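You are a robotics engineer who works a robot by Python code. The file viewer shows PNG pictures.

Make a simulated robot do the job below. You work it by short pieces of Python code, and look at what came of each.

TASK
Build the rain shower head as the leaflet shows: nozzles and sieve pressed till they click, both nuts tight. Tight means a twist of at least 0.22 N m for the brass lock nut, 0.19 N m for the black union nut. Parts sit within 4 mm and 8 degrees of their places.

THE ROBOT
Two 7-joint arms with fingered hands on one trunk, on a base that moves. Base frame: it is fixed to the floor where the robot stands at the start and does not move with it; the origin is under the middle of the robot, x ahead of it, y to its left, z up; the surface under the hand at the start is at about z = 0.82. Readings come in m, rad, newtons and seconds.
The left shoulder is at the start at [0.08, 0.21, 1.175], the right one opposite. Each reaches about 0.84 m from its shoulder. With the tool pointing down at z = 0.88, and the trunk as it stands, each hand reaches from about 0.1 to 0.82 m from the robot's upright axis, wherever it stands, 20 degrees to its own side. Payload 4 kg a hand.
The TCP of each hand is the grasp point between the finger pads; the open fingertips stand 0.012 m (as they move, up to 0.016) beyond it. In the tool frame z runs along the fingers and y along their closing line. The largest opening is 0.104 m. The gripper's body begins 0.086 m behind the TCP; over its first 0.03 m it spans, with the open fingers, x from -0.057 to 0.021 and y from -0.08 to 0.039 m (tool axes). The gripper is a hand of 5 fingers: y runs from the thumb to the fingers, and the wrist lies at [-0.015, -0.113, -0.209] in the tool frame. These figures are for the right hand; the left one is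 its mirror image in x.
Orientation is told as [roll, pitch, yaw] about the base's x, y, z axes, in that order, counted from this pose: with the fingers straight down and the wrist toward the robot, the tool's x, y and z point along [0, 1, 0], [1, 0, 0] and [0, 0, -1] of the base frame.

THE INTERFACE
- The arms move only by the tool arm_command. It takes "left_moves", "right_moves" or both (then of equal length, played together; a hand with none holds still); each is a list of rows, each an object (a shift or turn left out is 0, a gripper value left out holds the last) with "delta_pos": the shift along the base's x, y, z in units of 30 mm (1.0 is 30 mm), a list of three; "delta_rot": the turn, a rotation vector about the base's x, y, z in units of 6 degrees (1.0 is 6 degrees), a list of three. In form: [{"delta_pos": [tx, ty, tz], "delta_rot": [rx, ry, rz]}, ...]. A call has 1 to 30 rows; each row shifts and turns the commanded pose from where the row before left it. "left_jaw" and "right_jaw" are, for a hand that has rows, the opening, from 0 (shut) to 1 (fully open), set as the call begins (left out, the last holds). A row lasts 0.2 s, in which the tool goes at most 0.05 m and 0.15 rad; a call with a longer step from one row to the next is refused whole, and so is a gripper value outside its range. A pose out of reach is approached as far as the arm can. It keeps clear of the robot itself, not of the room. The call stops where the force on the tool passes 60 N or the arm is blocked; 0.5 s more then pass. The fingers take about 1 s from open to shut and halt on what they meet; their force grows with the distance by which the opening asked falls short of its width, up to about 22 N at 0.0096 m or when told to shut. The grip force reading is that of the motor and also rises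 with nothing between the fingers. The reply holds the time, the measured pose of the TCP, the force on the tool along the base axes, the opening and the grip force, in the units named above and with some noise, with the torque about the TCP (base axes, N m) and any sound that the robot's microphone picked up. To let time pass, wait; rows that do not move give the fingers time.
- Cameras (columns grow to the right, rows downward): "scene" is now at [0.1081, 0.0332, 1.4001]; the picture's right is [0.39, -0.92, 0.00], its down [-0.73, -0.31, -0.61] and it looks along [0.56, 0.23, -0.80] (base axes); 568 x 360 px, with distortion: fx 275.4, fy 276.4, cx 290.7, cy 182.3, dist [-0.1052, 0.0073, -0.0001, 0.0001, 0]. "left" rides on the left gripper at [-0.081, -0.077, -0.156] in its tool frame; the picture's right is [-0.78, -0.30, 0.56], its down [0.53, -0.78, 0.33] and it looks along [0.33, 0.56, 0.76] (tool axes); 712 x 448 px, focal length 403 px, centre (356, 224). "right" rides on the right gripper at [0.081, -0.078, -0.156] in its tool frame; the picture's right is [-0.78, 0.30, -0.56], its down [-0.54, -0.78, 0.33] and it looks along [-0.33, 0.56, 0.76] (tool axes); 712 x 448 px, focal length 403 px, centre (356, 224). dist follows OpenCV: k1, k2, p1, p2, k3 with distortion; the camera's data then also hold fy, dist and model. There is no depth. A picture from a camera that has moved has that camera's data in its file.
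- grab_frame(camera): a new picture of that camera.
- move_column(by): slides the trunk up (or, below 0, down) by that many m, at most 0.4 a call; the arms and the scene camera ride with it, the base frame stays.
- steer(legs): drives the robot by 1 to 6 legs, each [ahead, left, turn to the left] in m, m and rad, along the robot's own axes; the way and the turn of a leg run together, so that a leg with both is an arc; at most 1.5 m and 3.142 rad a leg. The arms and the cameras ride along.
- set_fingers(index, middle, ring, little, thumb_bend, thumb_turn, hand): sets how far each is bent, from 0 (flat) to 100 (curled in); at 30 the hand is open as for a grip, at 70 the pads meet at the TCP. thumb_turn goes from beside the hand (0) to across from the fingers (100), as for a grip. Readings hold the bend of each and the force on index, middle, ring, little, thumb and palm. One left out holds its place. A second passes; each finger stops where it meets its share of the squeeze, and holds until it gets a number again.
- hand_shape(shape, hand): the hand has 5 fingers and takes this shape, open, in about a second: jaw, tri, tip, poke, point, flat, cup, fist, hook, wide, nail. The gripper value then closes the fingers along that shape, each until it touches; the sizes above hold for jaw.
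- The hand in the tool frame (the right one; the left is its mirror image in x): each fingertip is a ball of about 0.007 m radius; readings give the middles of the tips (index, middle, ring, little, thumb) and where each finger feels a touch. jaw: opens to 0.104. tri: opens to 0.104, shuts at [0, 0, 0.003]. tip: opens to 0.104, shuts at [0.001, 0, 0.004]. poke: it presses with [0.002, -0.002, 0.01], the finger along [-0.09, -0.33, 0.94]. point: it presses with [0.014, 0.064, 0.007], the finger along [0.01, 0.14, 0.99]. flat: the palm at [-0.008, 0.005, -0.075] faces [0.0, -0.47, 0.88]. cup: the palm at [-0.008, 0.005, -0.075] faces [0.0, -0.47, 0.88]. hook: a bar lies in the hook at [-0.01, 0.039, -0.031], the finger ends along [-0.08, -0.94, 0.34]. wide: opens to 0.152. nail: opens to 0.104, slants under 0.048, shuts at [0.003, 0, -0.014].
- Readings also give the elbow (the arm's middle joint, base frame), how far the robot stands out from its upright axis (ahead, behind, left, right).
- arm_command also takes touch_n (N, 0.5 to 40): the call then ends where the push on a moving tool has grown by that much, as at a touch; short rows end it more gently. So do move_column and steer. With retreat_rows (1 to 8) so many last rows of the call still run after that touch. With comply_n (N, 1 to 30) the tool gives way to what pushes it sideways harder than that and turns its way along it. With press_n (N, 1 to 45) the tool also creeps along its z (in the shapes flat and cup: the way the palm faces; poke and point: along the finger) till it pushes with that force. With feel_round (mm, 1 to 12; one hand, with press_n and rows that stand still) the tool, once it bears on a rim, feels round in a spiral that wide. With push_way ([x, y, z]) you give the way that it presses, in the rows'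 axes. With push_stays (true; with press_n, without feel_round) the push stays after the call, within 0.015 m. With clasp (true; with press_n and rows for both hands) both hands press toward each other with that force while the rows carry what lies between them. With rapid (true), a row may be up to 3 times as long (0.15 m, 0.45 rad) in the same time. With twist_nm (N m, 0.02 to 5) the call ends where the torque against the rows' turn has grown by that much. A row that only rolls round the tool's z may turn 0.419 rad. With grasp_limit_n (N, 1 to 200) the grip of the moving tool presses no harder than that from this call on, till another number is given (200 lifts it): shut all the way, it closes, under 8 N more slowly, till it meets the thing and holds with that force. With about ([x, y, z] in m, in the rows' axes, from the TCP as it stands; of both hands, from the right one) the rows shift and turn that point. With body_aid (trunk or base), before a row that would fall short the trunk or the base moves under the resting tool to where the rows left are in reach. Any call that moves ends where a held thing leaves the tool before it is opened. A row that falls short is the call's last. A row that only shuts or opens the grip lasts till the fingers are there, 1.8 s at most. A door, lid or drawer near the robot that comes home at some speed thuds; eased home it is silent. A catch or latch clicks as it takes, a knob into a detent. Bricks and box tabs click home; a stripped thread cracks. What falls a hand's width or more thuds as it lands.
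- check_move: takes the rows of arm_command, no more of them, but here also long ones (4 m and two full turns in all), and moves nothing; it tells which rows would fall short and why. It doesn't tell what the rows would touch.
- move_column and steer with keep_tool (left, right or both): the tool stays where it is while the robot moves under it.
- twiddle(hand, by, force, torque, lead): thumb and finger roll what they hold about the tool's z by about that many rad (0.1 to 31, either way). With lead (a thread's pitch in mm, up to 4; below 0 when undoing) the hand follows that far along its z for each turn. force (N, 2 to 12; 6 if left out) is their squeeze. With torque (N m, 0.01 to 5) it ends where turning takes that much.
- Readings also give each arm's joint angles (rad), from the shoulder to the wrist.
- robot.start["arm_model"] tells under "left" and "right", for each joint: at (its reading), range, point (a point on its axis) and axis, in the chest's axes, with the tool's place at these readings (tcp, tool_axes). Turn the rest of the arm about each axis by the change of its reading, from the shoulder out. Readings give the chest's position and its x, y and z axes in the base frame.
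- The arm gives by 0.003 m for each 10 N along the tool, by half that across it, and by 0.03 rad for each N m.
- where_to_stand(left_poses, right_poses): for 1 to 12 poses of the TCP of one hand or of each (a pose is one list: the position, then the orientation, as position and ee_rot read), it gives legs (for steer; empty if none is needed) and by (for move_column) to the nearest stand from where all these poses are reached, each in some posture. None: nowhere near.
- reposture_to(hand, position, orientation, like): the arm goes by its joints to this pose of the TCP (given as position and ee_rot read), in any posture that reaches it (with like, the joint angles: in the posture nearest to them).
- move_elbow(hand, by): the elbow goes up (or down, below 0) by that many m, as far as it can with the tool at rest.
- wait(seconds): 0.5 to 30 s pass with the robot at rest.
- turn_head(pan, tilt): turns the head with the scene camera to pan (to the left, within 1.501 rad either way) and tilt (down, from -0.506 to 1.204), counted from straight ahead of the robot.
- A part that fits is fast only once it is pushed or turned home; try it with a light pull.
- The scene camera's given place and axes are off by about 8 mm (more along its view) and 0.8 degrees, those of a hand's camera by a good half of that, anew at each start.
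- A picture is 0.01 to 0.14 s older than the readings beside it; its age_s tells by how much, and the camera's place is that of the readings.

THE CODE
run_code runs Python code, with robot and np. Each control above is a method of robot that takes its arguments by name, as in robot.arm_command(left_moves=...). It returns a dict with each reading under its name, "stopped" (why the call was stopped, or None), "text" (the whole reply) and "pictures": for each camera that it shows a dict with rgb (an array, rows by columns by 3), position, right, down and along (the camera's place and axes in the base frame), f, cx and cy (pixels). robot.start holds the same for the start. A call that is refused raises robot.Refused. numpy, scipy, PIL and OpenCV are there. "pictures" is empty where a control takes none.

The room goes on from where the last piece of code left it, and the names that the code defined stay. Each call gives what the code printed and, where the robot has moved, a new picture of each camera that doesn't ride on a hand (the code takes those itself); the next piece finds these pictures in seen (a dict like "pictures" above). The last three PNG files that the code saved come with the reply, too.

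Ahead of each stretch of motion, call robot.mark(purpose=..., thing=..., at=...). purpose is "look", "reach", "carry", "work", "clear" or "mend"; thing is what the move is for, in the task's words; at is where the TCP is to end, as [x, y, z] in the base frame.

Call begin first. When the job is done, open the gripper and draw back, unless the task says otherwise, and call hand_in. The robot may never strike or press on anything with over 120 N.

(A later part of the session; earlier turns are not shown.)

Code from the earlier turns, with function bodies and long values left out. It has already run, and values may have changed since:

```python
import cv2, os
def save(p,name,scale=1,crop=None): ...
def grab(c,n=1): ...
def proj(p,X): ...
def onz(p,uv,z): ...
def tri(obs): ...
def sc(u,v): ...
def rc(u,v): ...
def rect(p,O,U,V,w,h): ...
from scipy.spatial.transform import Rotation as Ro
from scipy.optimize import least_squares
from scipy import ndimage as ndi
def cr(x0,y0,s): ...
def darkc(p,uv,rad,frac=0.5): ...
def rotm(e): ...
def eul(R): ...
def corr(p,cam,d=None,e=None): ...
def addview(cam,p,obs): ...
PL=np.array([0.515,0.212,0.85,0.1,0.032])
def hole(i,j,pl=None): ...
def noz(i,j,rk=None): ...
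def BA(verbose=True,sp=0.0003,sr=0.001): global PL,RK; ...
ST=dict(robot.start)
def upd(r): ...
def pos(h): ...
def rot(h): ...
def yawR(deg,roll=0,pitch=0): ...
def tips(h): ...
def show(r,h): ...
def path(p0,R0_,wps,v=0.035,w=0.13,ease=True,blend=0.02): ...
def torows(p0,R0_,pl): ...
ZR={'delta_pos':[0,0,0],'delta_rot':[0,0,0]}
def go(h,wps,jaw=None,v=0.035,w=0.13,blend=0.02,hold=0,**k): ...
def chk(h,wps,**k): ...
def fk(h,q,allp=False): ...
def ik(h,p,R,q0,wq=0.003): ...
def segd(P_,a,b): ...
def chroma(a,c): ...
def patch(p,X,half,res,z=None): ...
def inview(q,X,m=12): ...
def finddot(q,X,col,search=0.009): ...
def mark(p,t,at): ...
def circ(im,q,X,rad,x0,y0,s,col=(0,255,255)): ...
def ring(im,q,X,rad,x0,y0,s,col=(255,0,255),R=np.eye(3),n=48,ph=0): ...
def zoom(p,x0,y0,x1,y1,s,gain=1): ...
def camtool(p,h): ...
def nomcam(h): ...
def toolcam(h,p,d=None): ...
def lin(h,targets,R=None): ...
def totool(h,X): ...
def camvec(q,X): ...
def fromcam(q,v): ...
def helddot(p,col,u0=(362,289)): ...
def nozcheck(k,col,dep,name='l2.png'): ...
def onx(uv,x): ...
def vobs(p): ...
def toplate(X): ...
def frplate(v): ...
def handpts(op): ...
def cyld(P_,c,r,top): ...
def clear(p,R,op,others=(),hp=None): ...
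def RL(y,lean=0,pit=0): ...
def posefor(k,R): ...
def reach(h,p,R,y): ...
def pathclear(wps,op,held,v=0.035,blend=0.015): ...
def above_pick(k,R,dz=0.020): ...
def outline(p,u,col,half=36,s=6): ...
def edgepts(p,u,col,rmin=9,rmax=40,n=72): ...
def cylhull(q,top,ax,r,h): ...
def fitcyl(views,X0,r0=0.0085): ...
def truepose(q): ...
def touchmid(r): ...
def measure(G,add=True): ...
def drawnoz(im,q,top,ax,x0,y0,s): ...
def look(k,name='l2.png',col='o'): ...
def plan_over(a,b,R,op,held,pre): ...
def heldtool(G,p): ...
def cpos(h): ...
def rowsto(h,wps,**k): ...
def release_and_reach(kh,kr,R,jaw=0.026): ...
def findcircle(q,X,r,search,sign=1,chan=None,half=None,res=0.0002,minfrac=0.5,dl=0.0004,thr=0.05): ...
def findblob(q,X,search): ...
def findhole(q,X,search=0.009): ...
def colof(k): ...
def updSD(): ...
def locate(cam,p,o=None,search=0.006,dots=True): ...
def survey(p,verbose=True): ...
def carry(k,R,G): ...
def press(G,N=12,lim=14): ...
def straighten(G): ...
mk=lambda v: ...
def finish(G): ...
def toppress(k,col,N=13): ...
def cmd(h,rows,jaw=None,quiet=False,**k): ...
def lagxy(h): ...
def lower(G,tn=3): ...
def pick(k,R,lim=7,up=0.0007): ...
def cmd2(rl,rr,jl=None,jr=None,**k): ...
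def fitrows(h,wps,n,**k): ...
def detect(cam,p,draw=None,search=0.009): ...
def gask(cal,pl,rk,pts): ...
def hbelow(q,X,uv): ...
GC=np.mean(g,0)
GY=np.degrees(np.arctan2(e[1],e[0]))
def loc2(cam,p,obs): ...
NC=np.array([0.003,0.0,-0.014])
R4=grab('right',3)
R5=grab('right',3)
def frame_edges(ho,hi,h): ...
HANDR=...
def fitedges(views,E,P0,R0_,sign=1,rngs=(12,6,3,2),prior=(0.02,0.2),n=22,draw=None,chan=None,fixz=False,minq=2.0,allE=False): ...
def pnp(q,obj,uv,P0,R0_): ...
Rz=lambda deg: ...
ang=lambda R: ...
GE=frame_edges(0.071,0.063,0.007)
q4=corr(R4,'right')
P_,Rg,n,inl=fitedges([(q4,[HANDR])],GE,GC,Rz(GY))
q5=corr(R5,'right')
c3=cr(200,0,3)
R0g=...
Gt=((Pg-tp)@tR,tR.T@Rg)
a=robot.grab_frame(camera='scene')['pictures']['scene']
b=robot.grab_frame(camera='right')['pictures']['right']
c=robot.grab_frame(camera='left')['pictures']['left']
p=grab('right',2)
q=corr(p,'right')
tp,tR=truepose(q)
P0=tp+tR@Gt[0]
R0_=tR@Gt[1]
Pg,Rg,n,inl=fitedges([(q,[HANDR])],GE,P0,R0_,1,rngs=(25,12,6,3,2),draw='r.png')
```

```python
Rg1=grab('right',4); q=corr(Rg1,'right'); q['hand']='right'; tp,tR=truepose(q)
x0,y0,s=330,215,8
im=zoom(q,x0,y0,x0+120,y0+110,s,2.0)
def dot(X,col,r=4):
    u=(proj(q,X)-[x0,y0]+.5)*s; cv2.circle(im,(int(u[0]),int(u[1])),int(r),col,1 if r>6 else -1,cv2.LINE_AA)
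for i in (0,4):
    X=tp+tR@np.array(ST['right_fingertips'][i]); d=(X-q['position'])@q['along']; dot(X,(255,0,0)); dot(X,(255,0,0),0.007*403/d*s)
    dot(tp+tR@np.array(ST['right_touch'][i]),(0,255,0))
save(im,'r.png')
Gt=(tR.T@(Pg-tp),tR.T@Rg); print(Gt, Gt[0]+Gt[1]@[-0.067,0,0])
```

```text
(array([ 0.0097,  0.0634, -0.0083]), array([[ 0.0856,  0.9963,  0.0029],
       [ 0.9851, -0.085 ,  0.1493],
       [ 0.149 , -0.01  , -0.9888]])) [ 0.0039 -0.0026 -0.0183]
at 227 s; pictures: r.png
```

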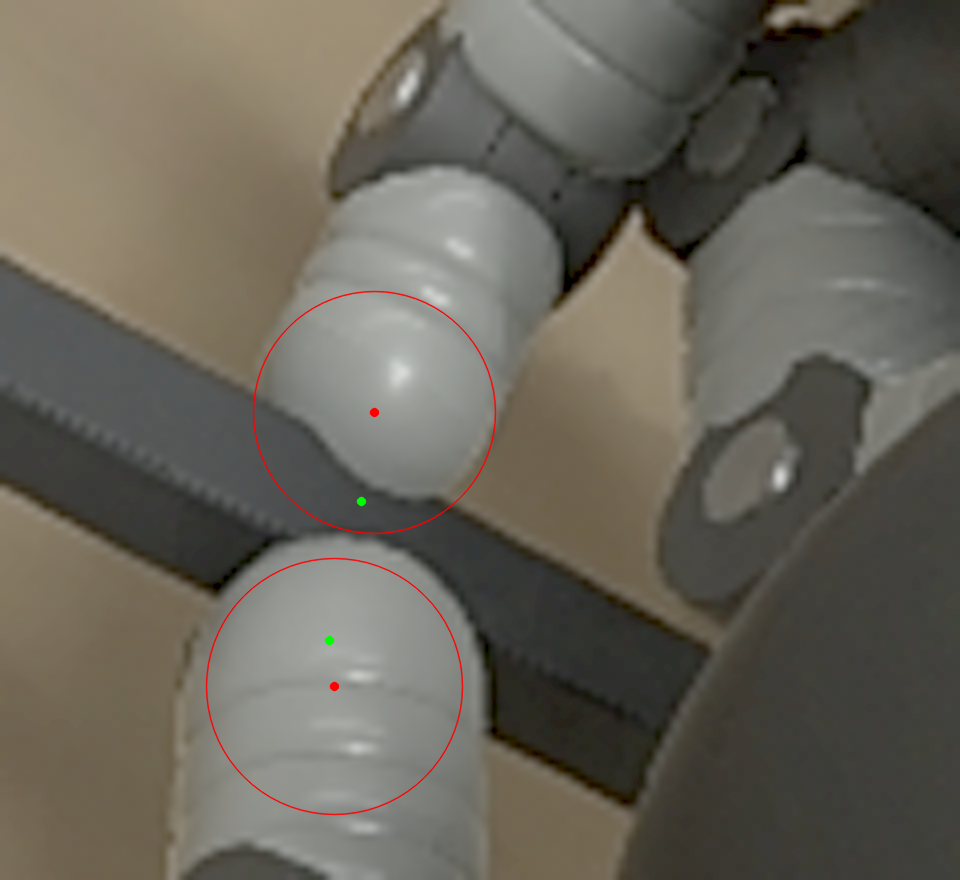

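```python
Ry=lambda d:Ro.from_euler('y',d,degrees=True).as_matrix()
Rx=lambda d:Ro.from_euler('x',d,degrees=True).as_matrix()
PLc=np.array(PL[:3]); PY=np.degrees(0.1044)
Rgt=Rz(PY)@Ry(4.5); Rh=Rgt@Gt[1].T
def tcp_for(c,Rh=None,G=None): return np.array(c)-Rh@G[0]
hov=tcp_for(PLc+[-0.0013,0,0.040],Rh,Gt); print(hov,eul(Rh) if callable(eul) else '')
wps=[(pos('right')+[-0.02,0.03,0.05],None),(np.array([0.47,0.12,0.945]),Rh),(hov+[0,0,0.062],Rh),(hov,Rh)]
chk('right',wps)
print(len(rowsto('right',wps,v=0.032,blend=0.015)))
```

```text
[0.4524 0.2072 0.8736] [-0.0039 -0.0716  0.019 ]
every row is in reach
right fingertips at the last pose, as now bent (base frame): [[0.458, 0.21, 0.886], [0.446, 0.198, 0.932], [0.443, 0.182, 0.939], [0.442, 0.17, 0.943], [0.44, 0.208, 0.887]]
15
at 227 s; pictures: scene
```

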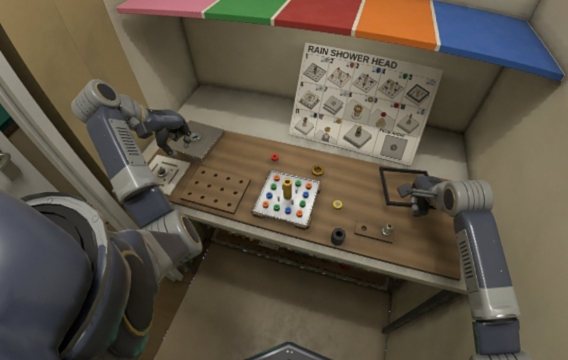

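```python
hov=tcp_for(PLc+[-0.0013,0,0.030],Rh,Gt)
wps=[(pos('right')+[-0.02,0.03,0.05],None),(np.array([0.47,0.12,0.945]),Rh),(np.array([hov[0],hov[1],0.937]),Rh),(hov,Rh)]
r=go('right',wps,v=0.028,blend=0.015,hold=1)
def gfit(draw='r.png',rngs=(12,6,3,2)):
    global Gt,Pg,Rg,q,p
    p=grab('right',3); q,n,e=locate('right',p); q['hand']='right'; tp,tR=truepose(q)
    Pg,Rg,n2,inl=fitedges([(q,[HANDR])],GE,tp+tR@Gt[0],tR@Gt[1],1,rngs=rngs,draw=draw,prior=(0.004,0.05))
    print('loc',n,None if e is None else np.round(e*1e3,1),'gasket in plate',np.round(toplate(Pg)*1e3,1),ang(Rz(-PY)@Rg),n2,inl)
    return (tR.T@(Pg-tp),tR.T@Rg)
G2=gfit(); print(G2); save(p,'r0.png',2)
```

```text
clock=230.8 | position=[0.4514, 0.2057, 0.8608] | ee_rot=[-0.009, -0.069, 0.026] | wrist_force=[0.3, -0.3, 0.6] | torque=[-0.01, 0.04, 0.01] | grip_width=0.0025 | gripper_force=12.0 | finger forces=[10.3, 0.1, 0.0, 0.0, 10.2, 0.0]
   extra: {'right_touch': [[0.002, 0.0015, -0.0106], None, None, None, [0.0015, -0.0061, -0.0104]], "right joints allow a turn about the tool's z of": [0.873, -2.269]}
loc 4 [ 0.1  1.7  0.2  0.  -0.4  0.9] gasket in plate [-2.3 -2.7 28.5] [ 0.77  2.61 -2.93] 86 0.7325581395348837
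(array([ 0.0061,  0.0643, -0.009 ]), array([[ 0.0291,  0.9993, -0.023 ],
       [ 0.9926, -0.0262,  0.1185],
       [ 0.1178, -0.0263, -0.9927]]))
at 231 s; pictures: scene, r.png, r0.png
```

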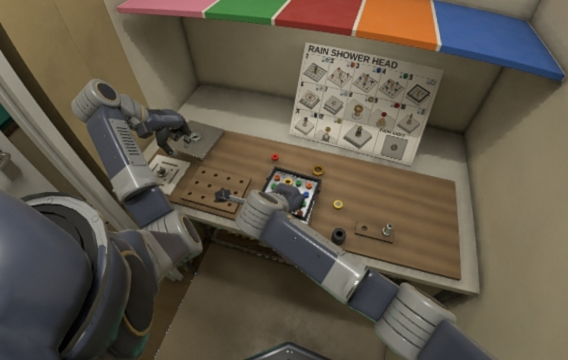

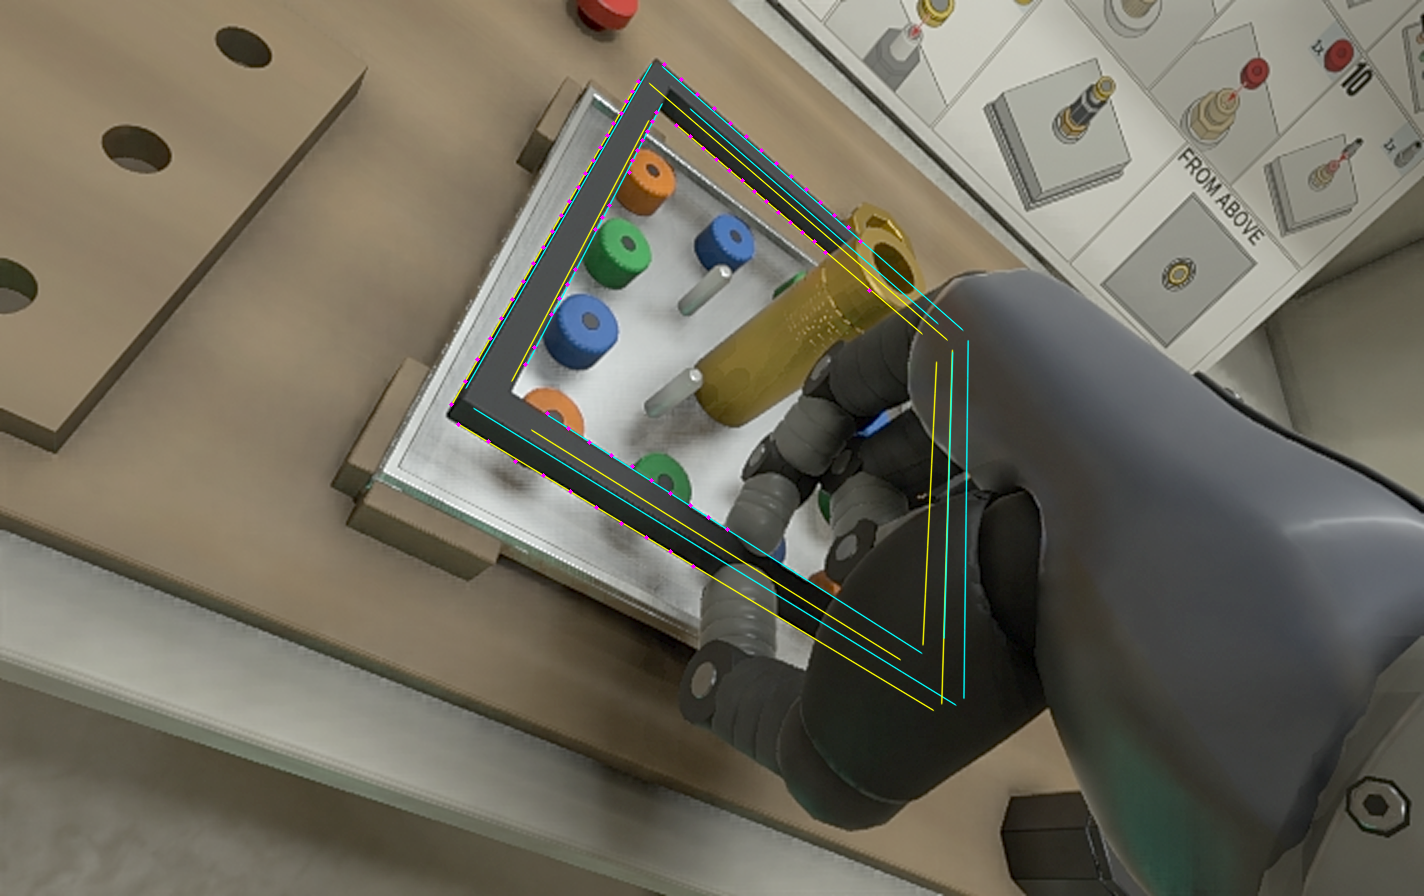

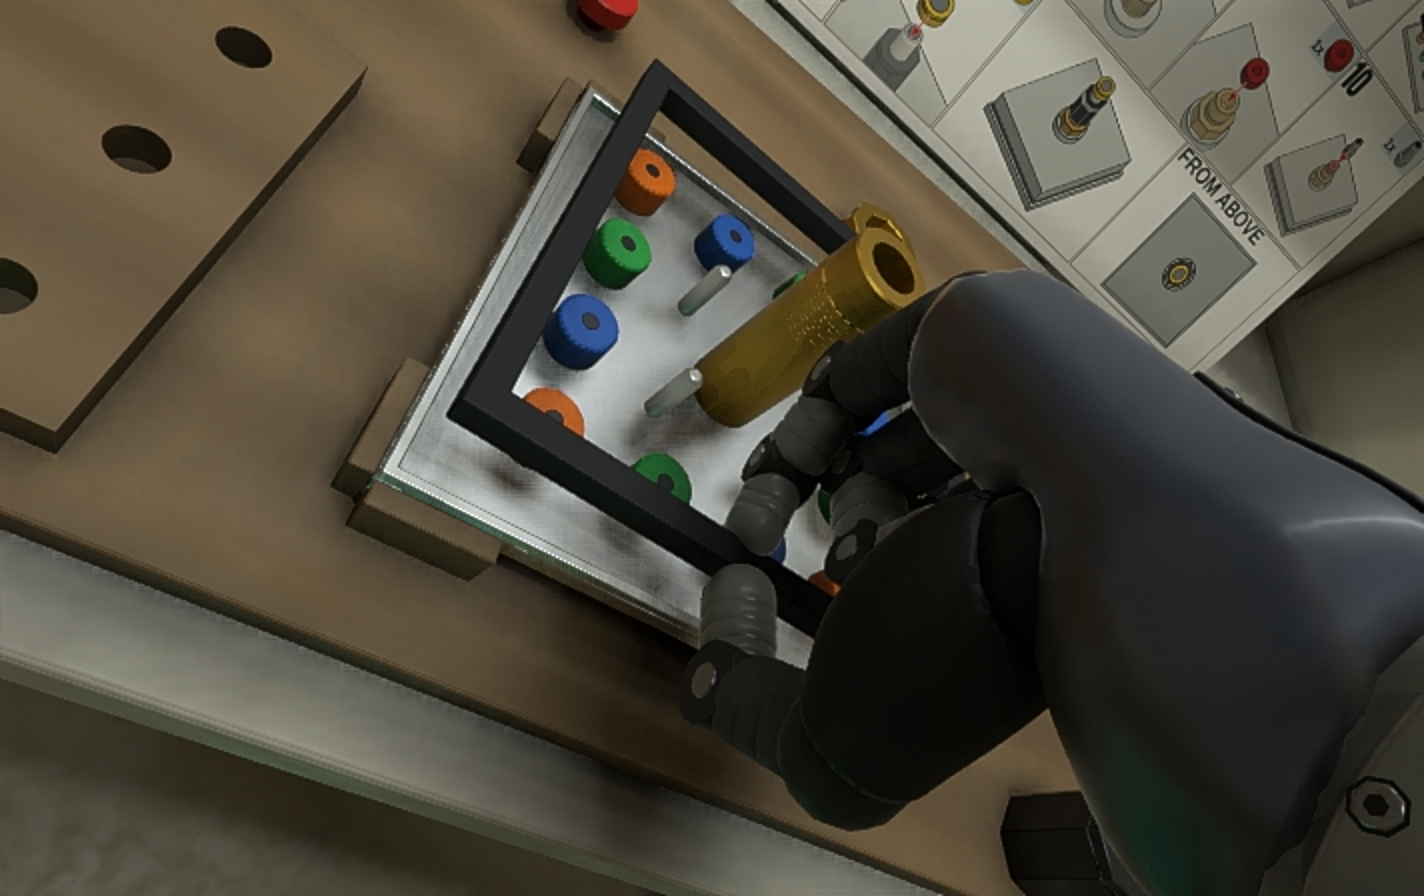

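```python
Gt=G2; G2=gfit(draw=None,rngs=(4,3,2)); 
x0,y0,s=150,20,4
im=zoom(q,x0,y0,x0+330,y0+310,s,1.5)
def line(im,q,A,B,x0,y0,s,col,n=8):
    U=(proj(q,np.linspace(A,B,n))-[x0,y0]+.5)*s-.5; cv2.polylines(im,[np.round(U*16).astype(np.int32)],False,col,1,cv2.LINE_AA,4)
def sq(im,q,C,R,h,x0,y0,s,col):
    c=[np.array(C)+R@[a*h,b*h,0] for a,b in[(1,1),(-1,1),(-1,-1),(1,-1)]]
    for i in range(4): line(im,q,c[i],c[(i+1)%4],x0,y0,s,col)
sq(im,q,PLc+[0,0,0.003],Rz(PY),0.075,x0,y0,s,(255,0,0)); sq(im,q,PLc,Rz(PY),0.072,x0,y0,s,(0,255,0))
for a,b in[(1,1),(-1,1)]: line(im,q,frplate([.02*a,.02*b,0]),frplate([.02*a,.02*b,0.02]),x0,y0,s,(255,0,255))
ring(im,q,PLc+[0,0,0.0673],0.012,x0,y0,s,(255,0,0))
save(im,'r.png'); print(tips('right'))
```

```text
loc 4 [ 0.1  1.7  0.2  0.  -0.4  0.9] gasket in plate [-2.4 -2.7 28.6] [ 0.81  2.66 -2.95] 87 0.7241379310344828
[[0.4571 0.21   0.8744]
 [0.4458 0.1967 0.9195]
 [0.4433 0.1811 0.9273]
 [0.4419 0.1691 0.9307]
 [0.4379 0.2085 0.8745]]
at 231 s; pictures: r.png
```

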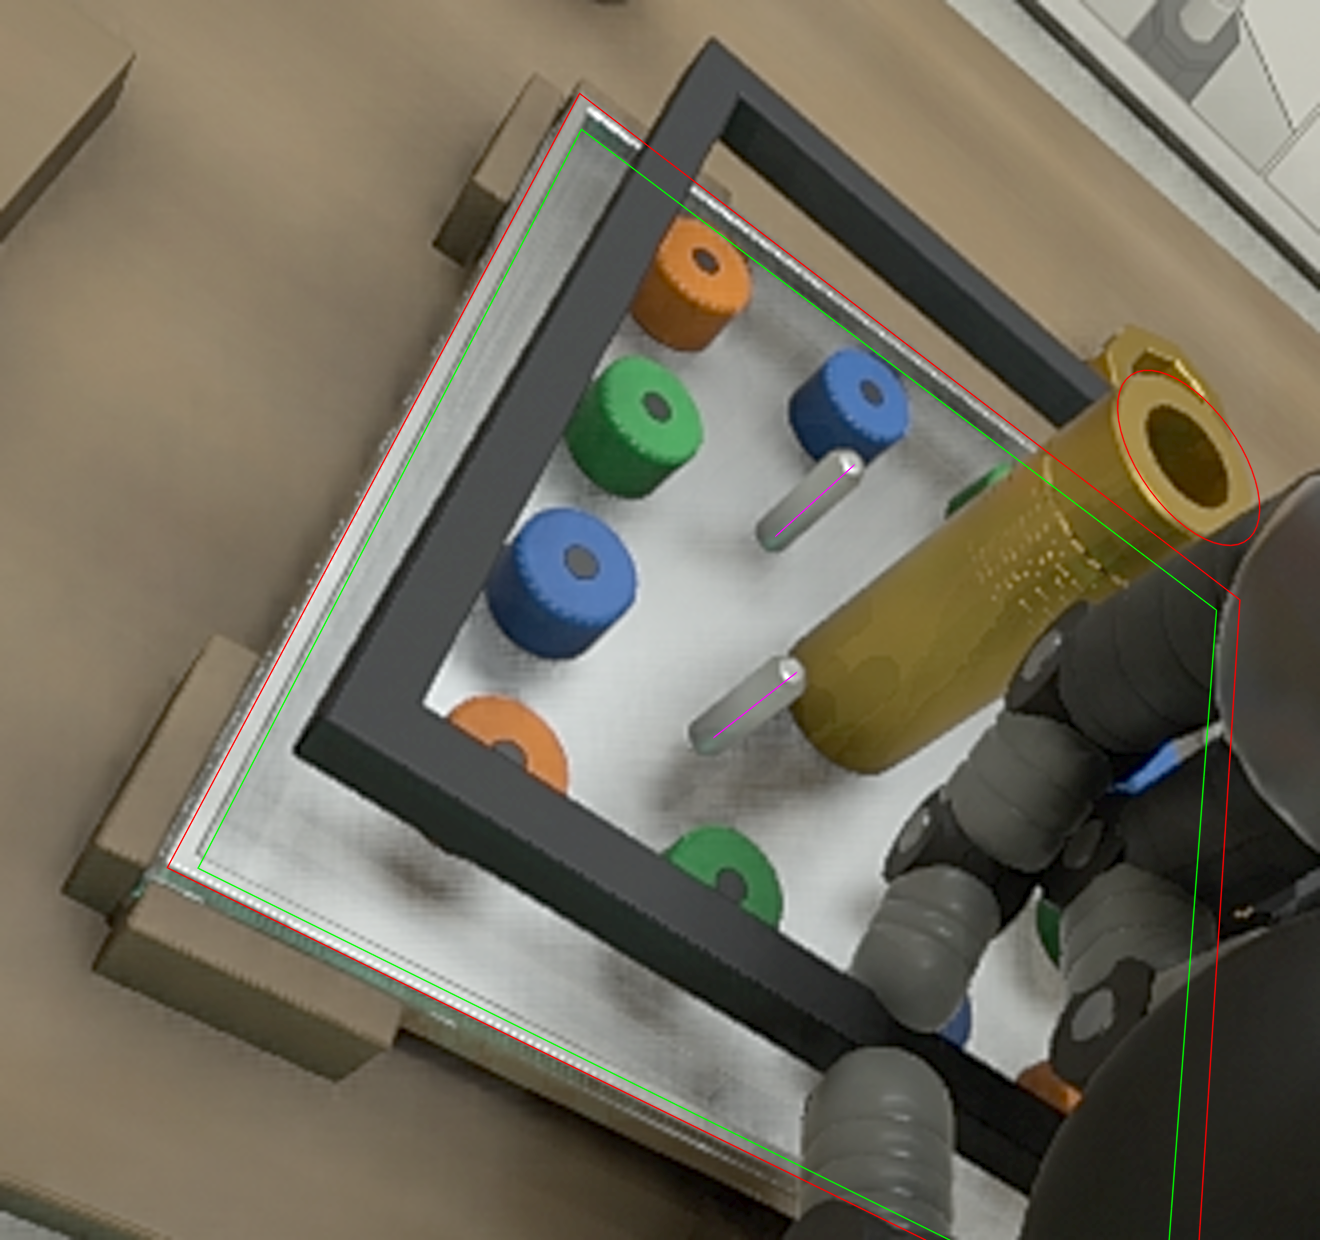

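```python
def movepart(h,Pn,Rn,Pt,Rt,n=3,gain=1.0,hold=0,**k):
    """move held part from measured (Pn,Rn) to (Pt,Rt) by relative rows"""
    tp,tR=truepose(q); dR=Ro.from_rotvec(Ro.from_matrix(Rt@Rn.T).as_rotvec()*gain).as_matrix()
    Pt=np.array(Pt,float); Pt2=Pn+(Pt-Pn)*[gain,gain,1]
    d=(Pt2+dR@(tp-Pn))-tp; rv=Ro.from_matrix(dR).as_rotvec()/np.radians(6)
    w=np.sin(np.pi*(np.arange(n)+.5)/n)+0.3; w/=w.sum()
    print('shift',np.round(d*1e3,1),'turn',np.round(rv*6,2))
    return cmd(h,[{'delta_pos':[float(x) for x in d*f/0.03],'delta_rot':[float(x) for x in rv*f]} for f in w]+[ZR]*hold,**k)
r=movepart('right',Pg,Rg,frplate([-0.0008,0,0.0175]),Rz(PY)@Ry(3.5),n=4,gain=0.9)
Gt=gfit(draw='r.png',rngs=(8,4,3,2))
```

```text
shift [  1.4  -0.6 -10.2] turn [-0.78  0.7   2.7 ]
clock=232.1 | position=[0.4532, 0.2066, 0.8521] | ee_rot=[-0.016, -0.059, 0.064] | wrist_force=[-0.4, -0.9, -0.8] | torque=[0.01, 0.02, 0.03] | grip_width=0.0025 | gripper_force=11.9 | finger forces=[10.5, 0.0, 0.0, 0.0, 10.5, 0.0]
   extra: {'right_touch': [[0.0009, 0.0012, -0.0106], None, None, None, [0.0007, -0.0061, -0.0092]], "right joints allow a turn about the tool's z of": [0.873, -2.094]}
loc 6 [-0.8  0.7 -0.2 -0.1  0.   0.9] gasket in plate [ 1.6 -0.7 17. ] [ 0.15  2.9  -0.87] 89 0.797752808988764
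at 232 s; pictures: scene, r.png
```

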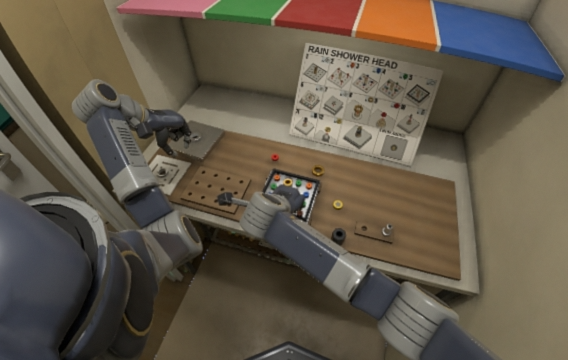

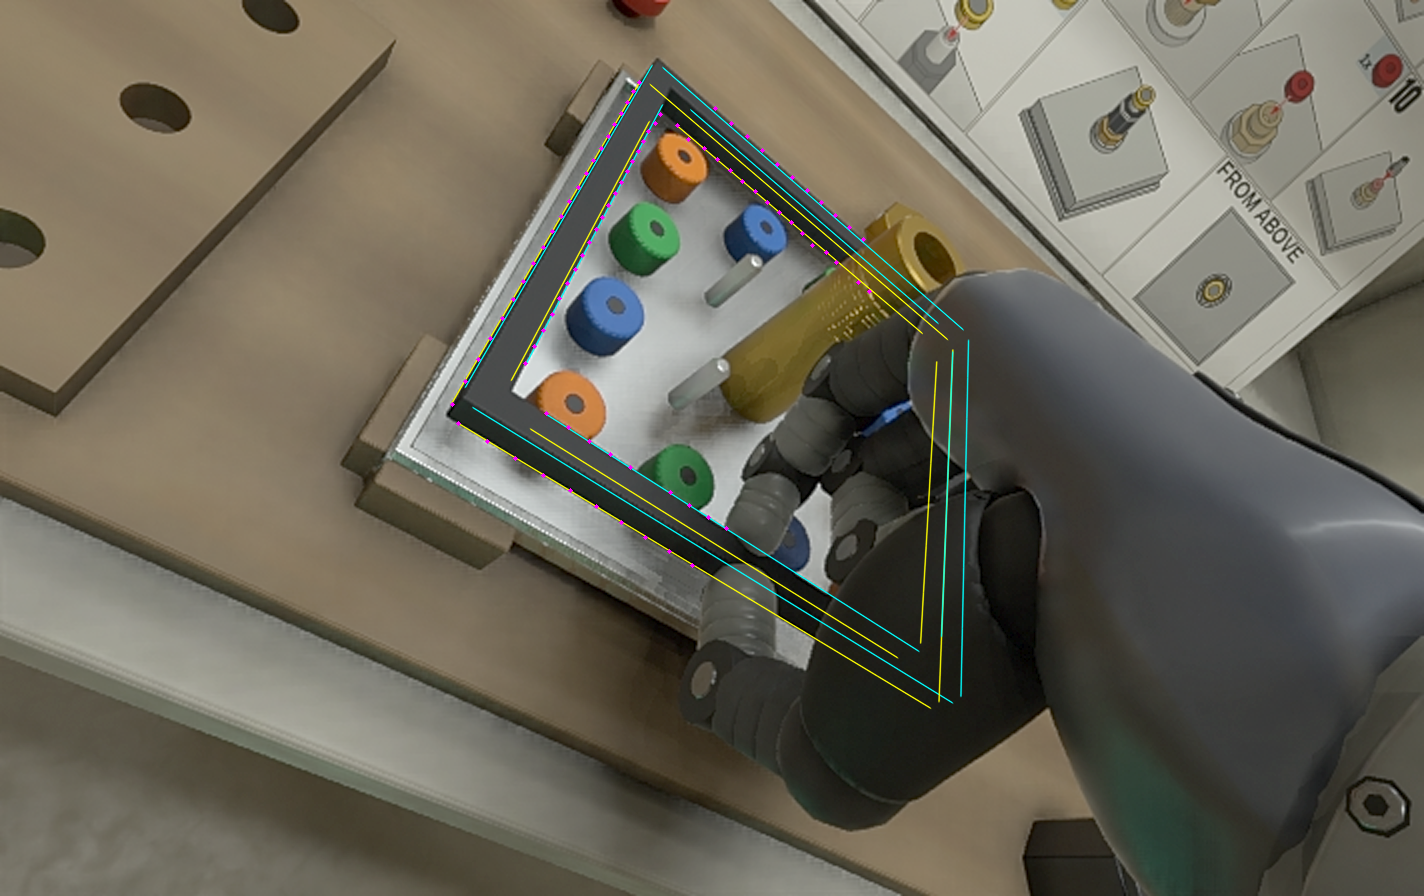

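```python
r=movepart('right',Pg,Rg,frplate([-0.0002,0,0.0142]),Rz(PY)@Ry(3.2),n=3,gain=0.9)
Gt=gfit(draw='r.png',rngs=(5,3,2))
```

```text
shift [-1.6 -0.4 -2.5] turn [-0.16  0.26  0.79]
clock=233.0 | position=[0.451, 0.2047, 0.8517] | ee_rot=[-0.026, -0.059, 0.084] | wrist_force=[-0.2, -1.0, -0.4] | torque=[-0.02, 0.04, 0.0] | grip_width=0.0025 | gripper_force=11.5 | finger forces=[10.5, 0.1, 0.0, 0.0, 10.6, 0.1]
   extra: {'right_touch': [[0.0022, 0.0025, -0.0132], None, None, None, [0.0028, -0.0067, -0.0123]], "right joints allow a turn about the tool's z of": [0.873, -2.094]}
loc 6 [ 0.4  2.7  0.5  0.1 -0.5  1.9] gasket in plate [-0.3  1.2 17.9] [0.5  3.81 1.23] 52 0.5384615384615384
at 233 s; pictures: scene, r.png
```

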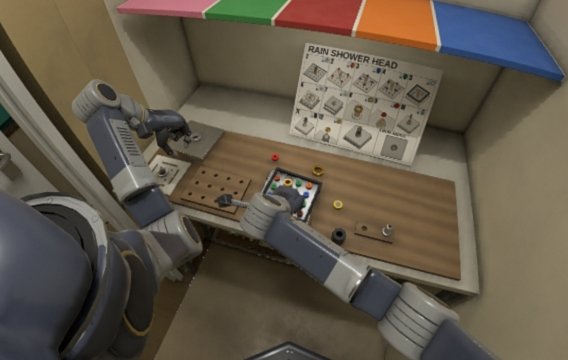

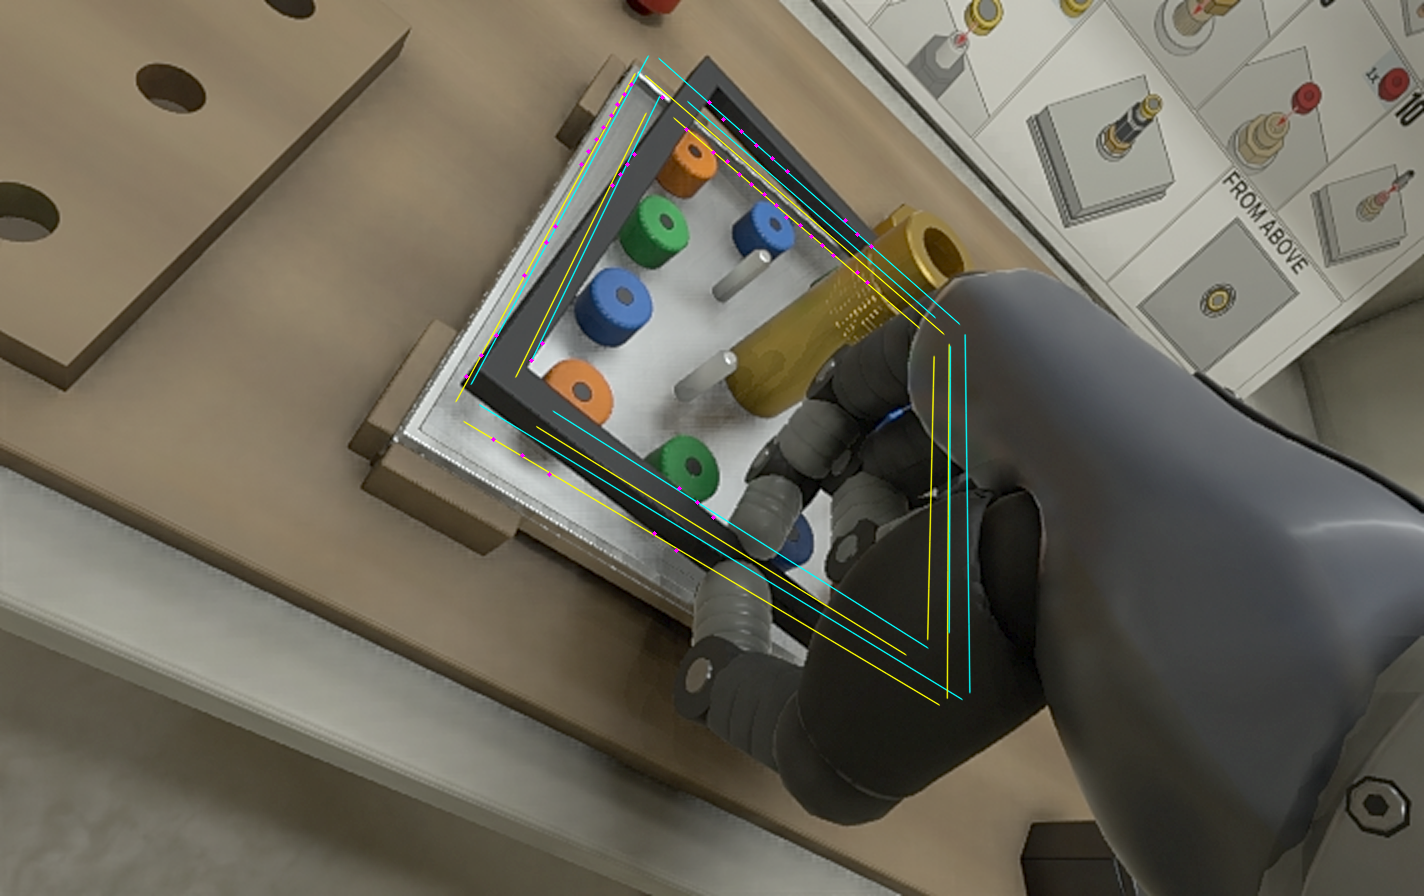

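```python
print(ST['right_fingertips'],ST['right_bend'])
p=grab('right',3); q,n,e=locate('right',p); q['hand']='right'; tp,tR=truepose(q)
im=zoom(q,200,10,520,360,4,1.8); save(im,'r0.png')
# corners: outer top near-left, inner top near-left, outer top far-left, inner top far-left
uv=np.array([[474,368],[528,368],[708,56],[713,86]])/2-.25
obj=[[-.071,.071,0],[-.063,.063,0],[.071,.071,0],[.063,.063,0],[-0.067,0,0]]
nb=proj(q,tp+tR@(Gt[0]+Gt[1]@[-0.067,0,0]))
P1,R1_=pnp(q,obj,np.vstack([uv,nb]),Pg,Rg)
Pg,Rg,n2,inl=fitedges([(q,[HANDR])],GE,P1,R1_,1,rngs=(6,4,3,2),draw='r.png',prior=(0.004,0.05))
print(np.round(toplate(Pg)*1e3,1),ang(Rz(-PY)@Rg),n2,inl)
sc=grab('scene',4); save(zoom(sc,240,150,340,240,10,1.5),'s.png')
```

```text
[[0.0042, 0.0057, -0.0136], [-0.0094, -0.0018, -0.0589], [-0.025, -0.0041, -0.0667], [-0.037, -0.0056, -0.0701], [0.0039, -0.0111, -0.0154]] [76.0, 100.0, 100.0, 100.0, 50.0, 100.0]
[-1.3 -4.8 19.1] [ 2.29  0.93 -4.48] 82 0.7804878048780488
at 233 s; pictures: r0.png, r.png, s.png
```

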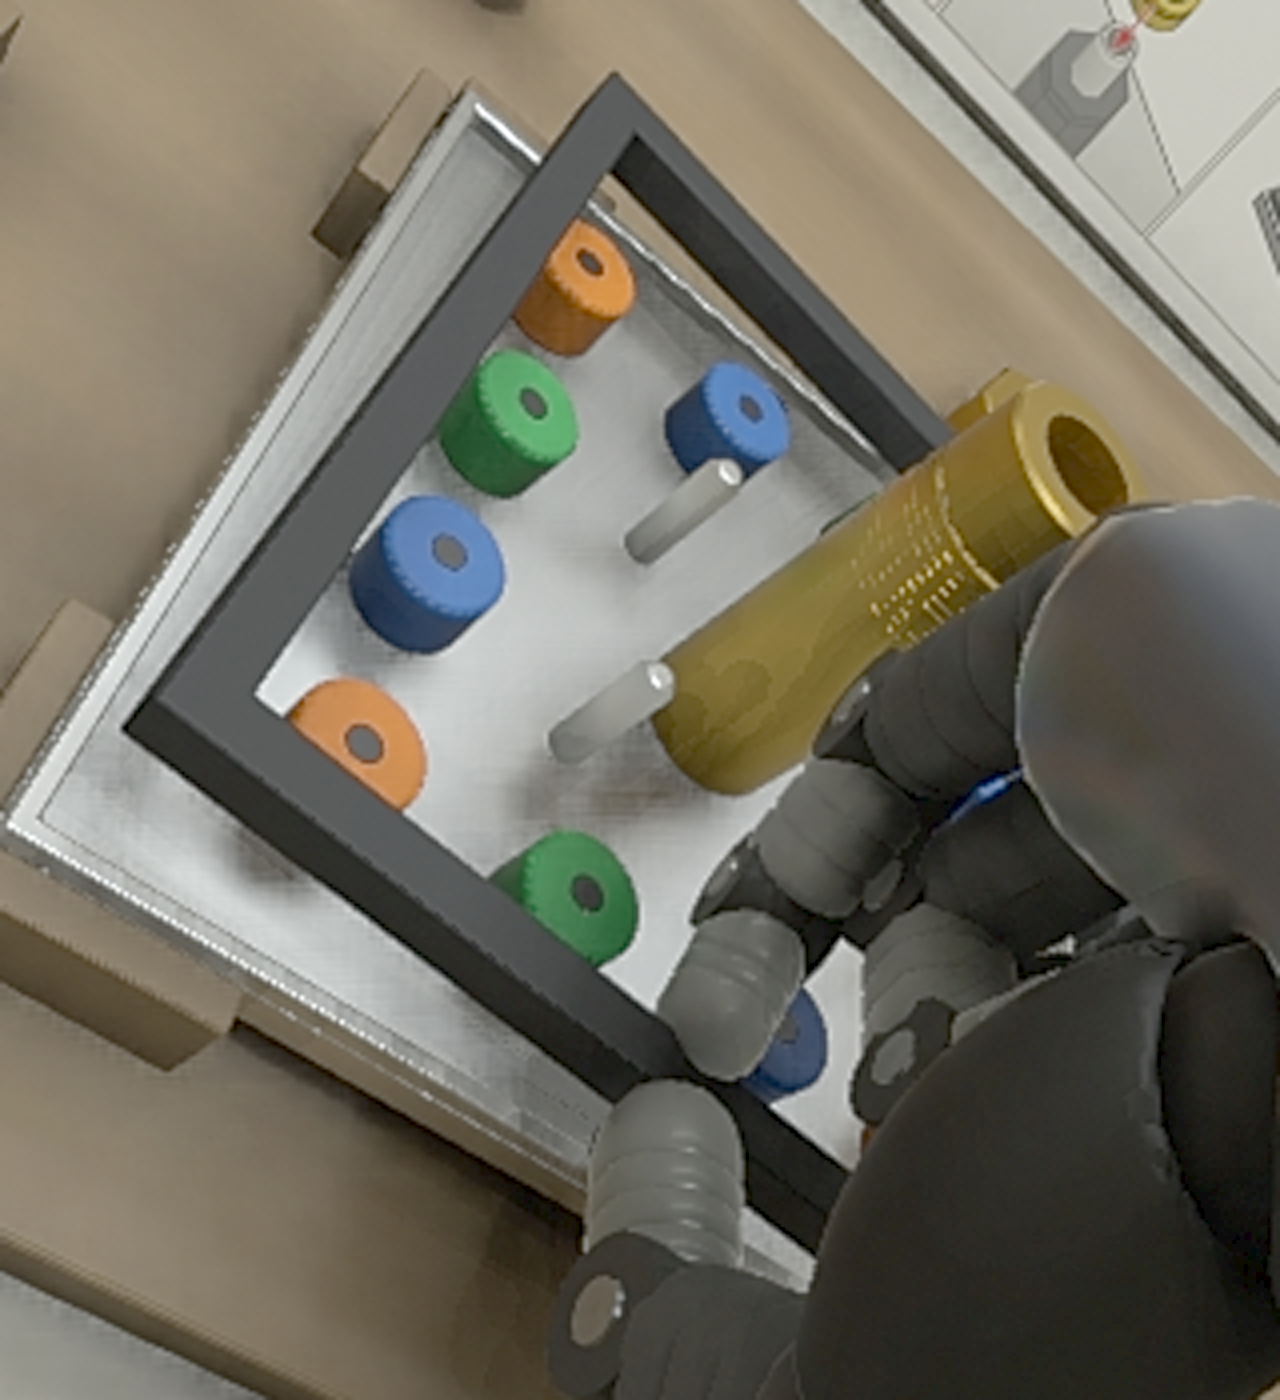

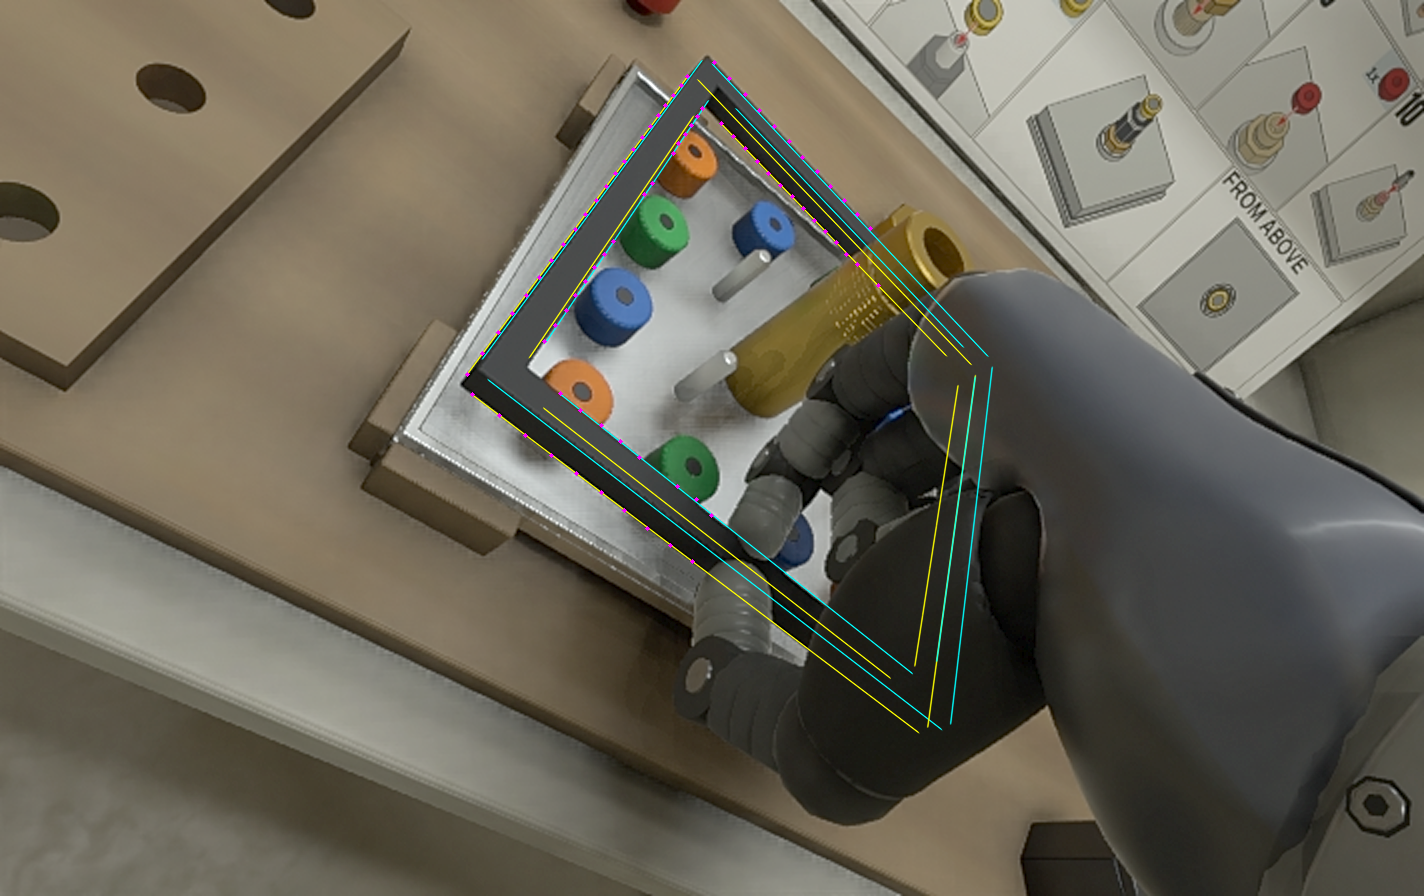

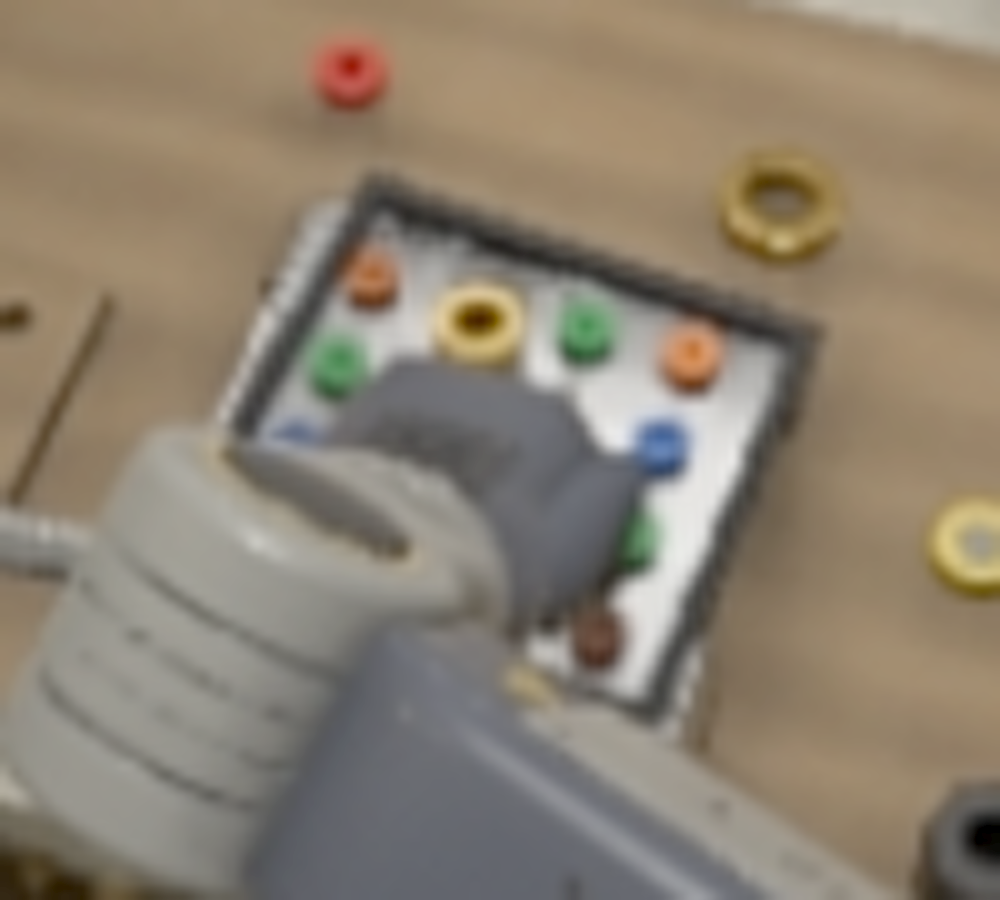

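```python
Gt=(tR.T@(Pg-tp),tR.T@Rg)
r=movepart('right',Pg,Rg,frplate([-0.0002,0,0.0145]),Rz(PY)@Ry(2.2),n=4,gain=0.95)
Gt=gfit(draw='r.png',rngs=(12,6,3,2)); print(ST['right_fingertips'])
```

```text
shift [ 1.  -0.7 -3.1] turn [-2.25  1.07  4.32]
clock=234.2 | position=[0.4517, 0.2058, 0.8496] | ee_rot=[-0.06, -0.03, 0.16] | wrist_force=[-0.9, 0.7, -0.6] | torque=[-0.01, 0.01, 0.01] | grip_width=0.0025 | gripper_force=11.5 | finger forces=[10.4, 0.0, 0.0, 0.0, 10.4, 0.0]
   extra: {'right_touch': [[0.0032, 0.0024, -0.0133], None, None, None, [0.0031, -0.0064, -0.0127]], "right joints allow a turn about the tool's z of": [0.873, -1.92]}
loc 6 [ 0.3  1.6  0.1 -0.  -0.4  1.2] gasket in plate [ 2.7 -0.5 11.8] [0.12 0.35 0.04] 87 0.7931034482758621
[[0.0042, 0.0057, -0.0136], [-0.0094, -0.0018, -0.0589], [-0.025, -0.0041, -0.0667], [-0.037, -0.0056, -0.0701], [0.0039, -0.0111, -0.0154]]
at 234 s; pictures: scene, r.png
```

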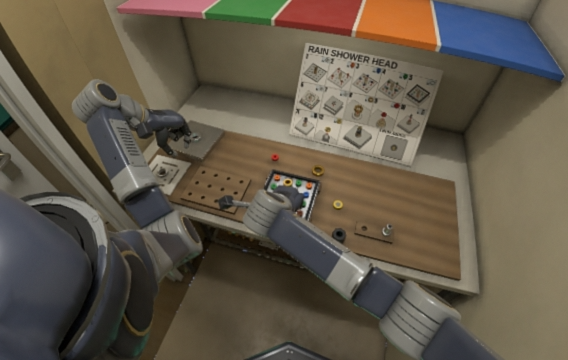

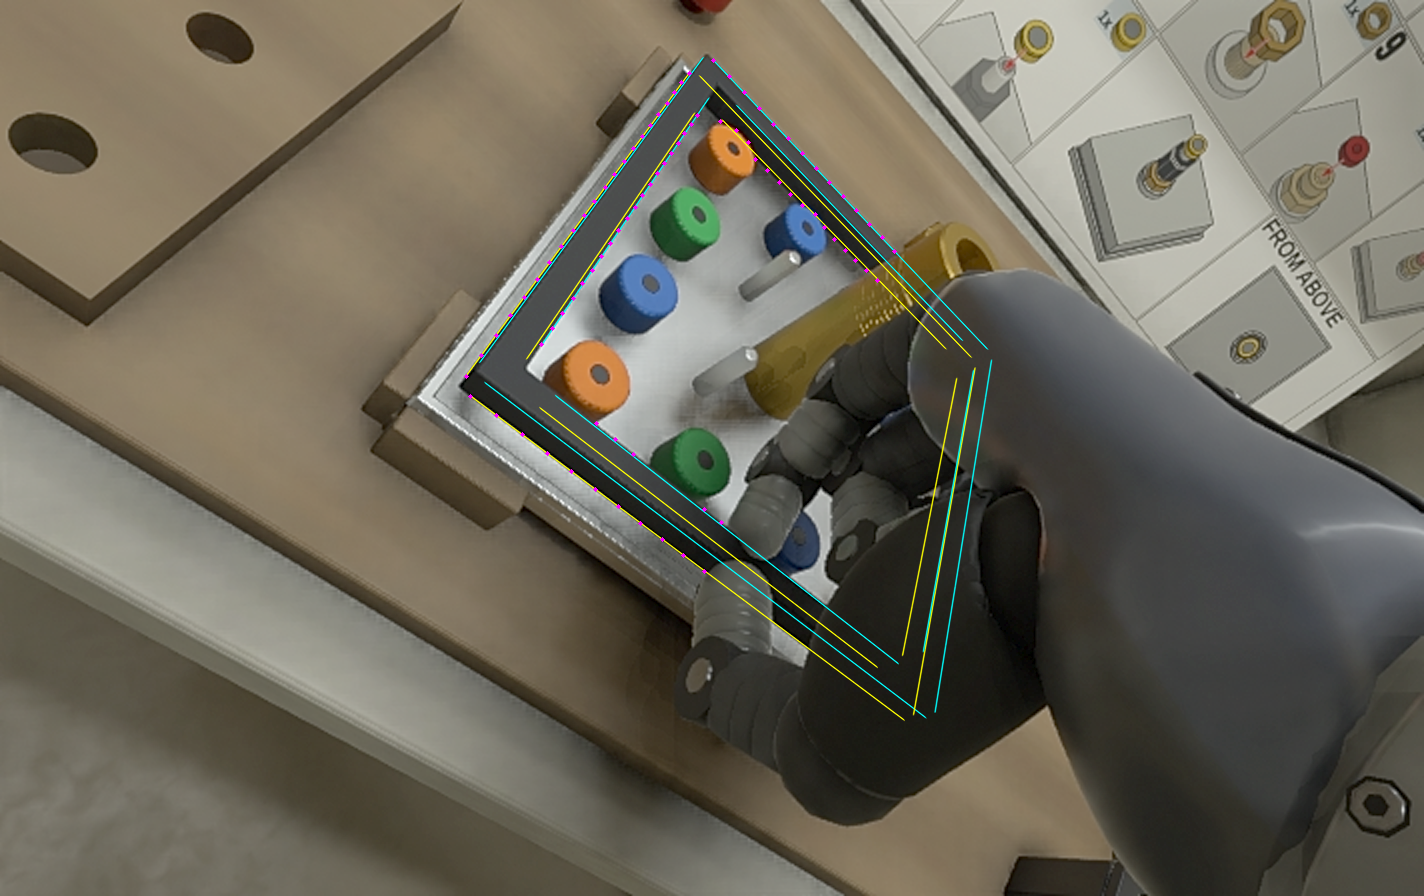

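```python
sc=grab('scene',6); qs=corr(sc,'scene')
im=zoom(q,190,10,460,300,5,1.8); save(im,'r0.png')
ARM=[np.array([[235,192],[272,186],[290,184],[303,190],[308,200],[300,222],[330,240],[235,240]],float)]
P2,R2_,n2,inl=fitedges([(qs,ARM),(q,[HANDR])],GE,Pg,Rg,1,rngs=(4,3,2),prior=(0.004,0.05))
print(np.round(toplate(P2)*1e3,1),ang(Rz(-PY)@R2_),n2,inl)
x0,y0,s=250,160,14
im=zoom(qs,x0,y0,x0+80,y0+70,s,1.5); sq(im,qs,PLc+[0,0,0.003],Rz(PY),0.075,x0,y0,s,(255,0,0)); sq(im,qs,Pg,Rg,0.071,x0,y0,s,(0,255,255)); ring(im,qs,PLc+[0,0,0.0673],0.012,x0,y0,s,(255,0,0))
for i in range(4):
  for j in range(4):
    if i in(0,3) or j in(0,3): ring(im,qs,frplate([(i-1.5)*.032,(j-1.5)*.032,0.011]),0.0085,x0,y0,s,(255,255,0))
save(im,'s.png'); print(Gt[0]+Gt[1]@[-0.067,0,0])
```

```text
[ 1.2 -0.4 13.5] [ 0.01  0.99 -0.05] 192 0.7291666666666666
[ 0.0044  0.0004 -0.0111]
at 234 s; pictures: r0.png, s.png
```

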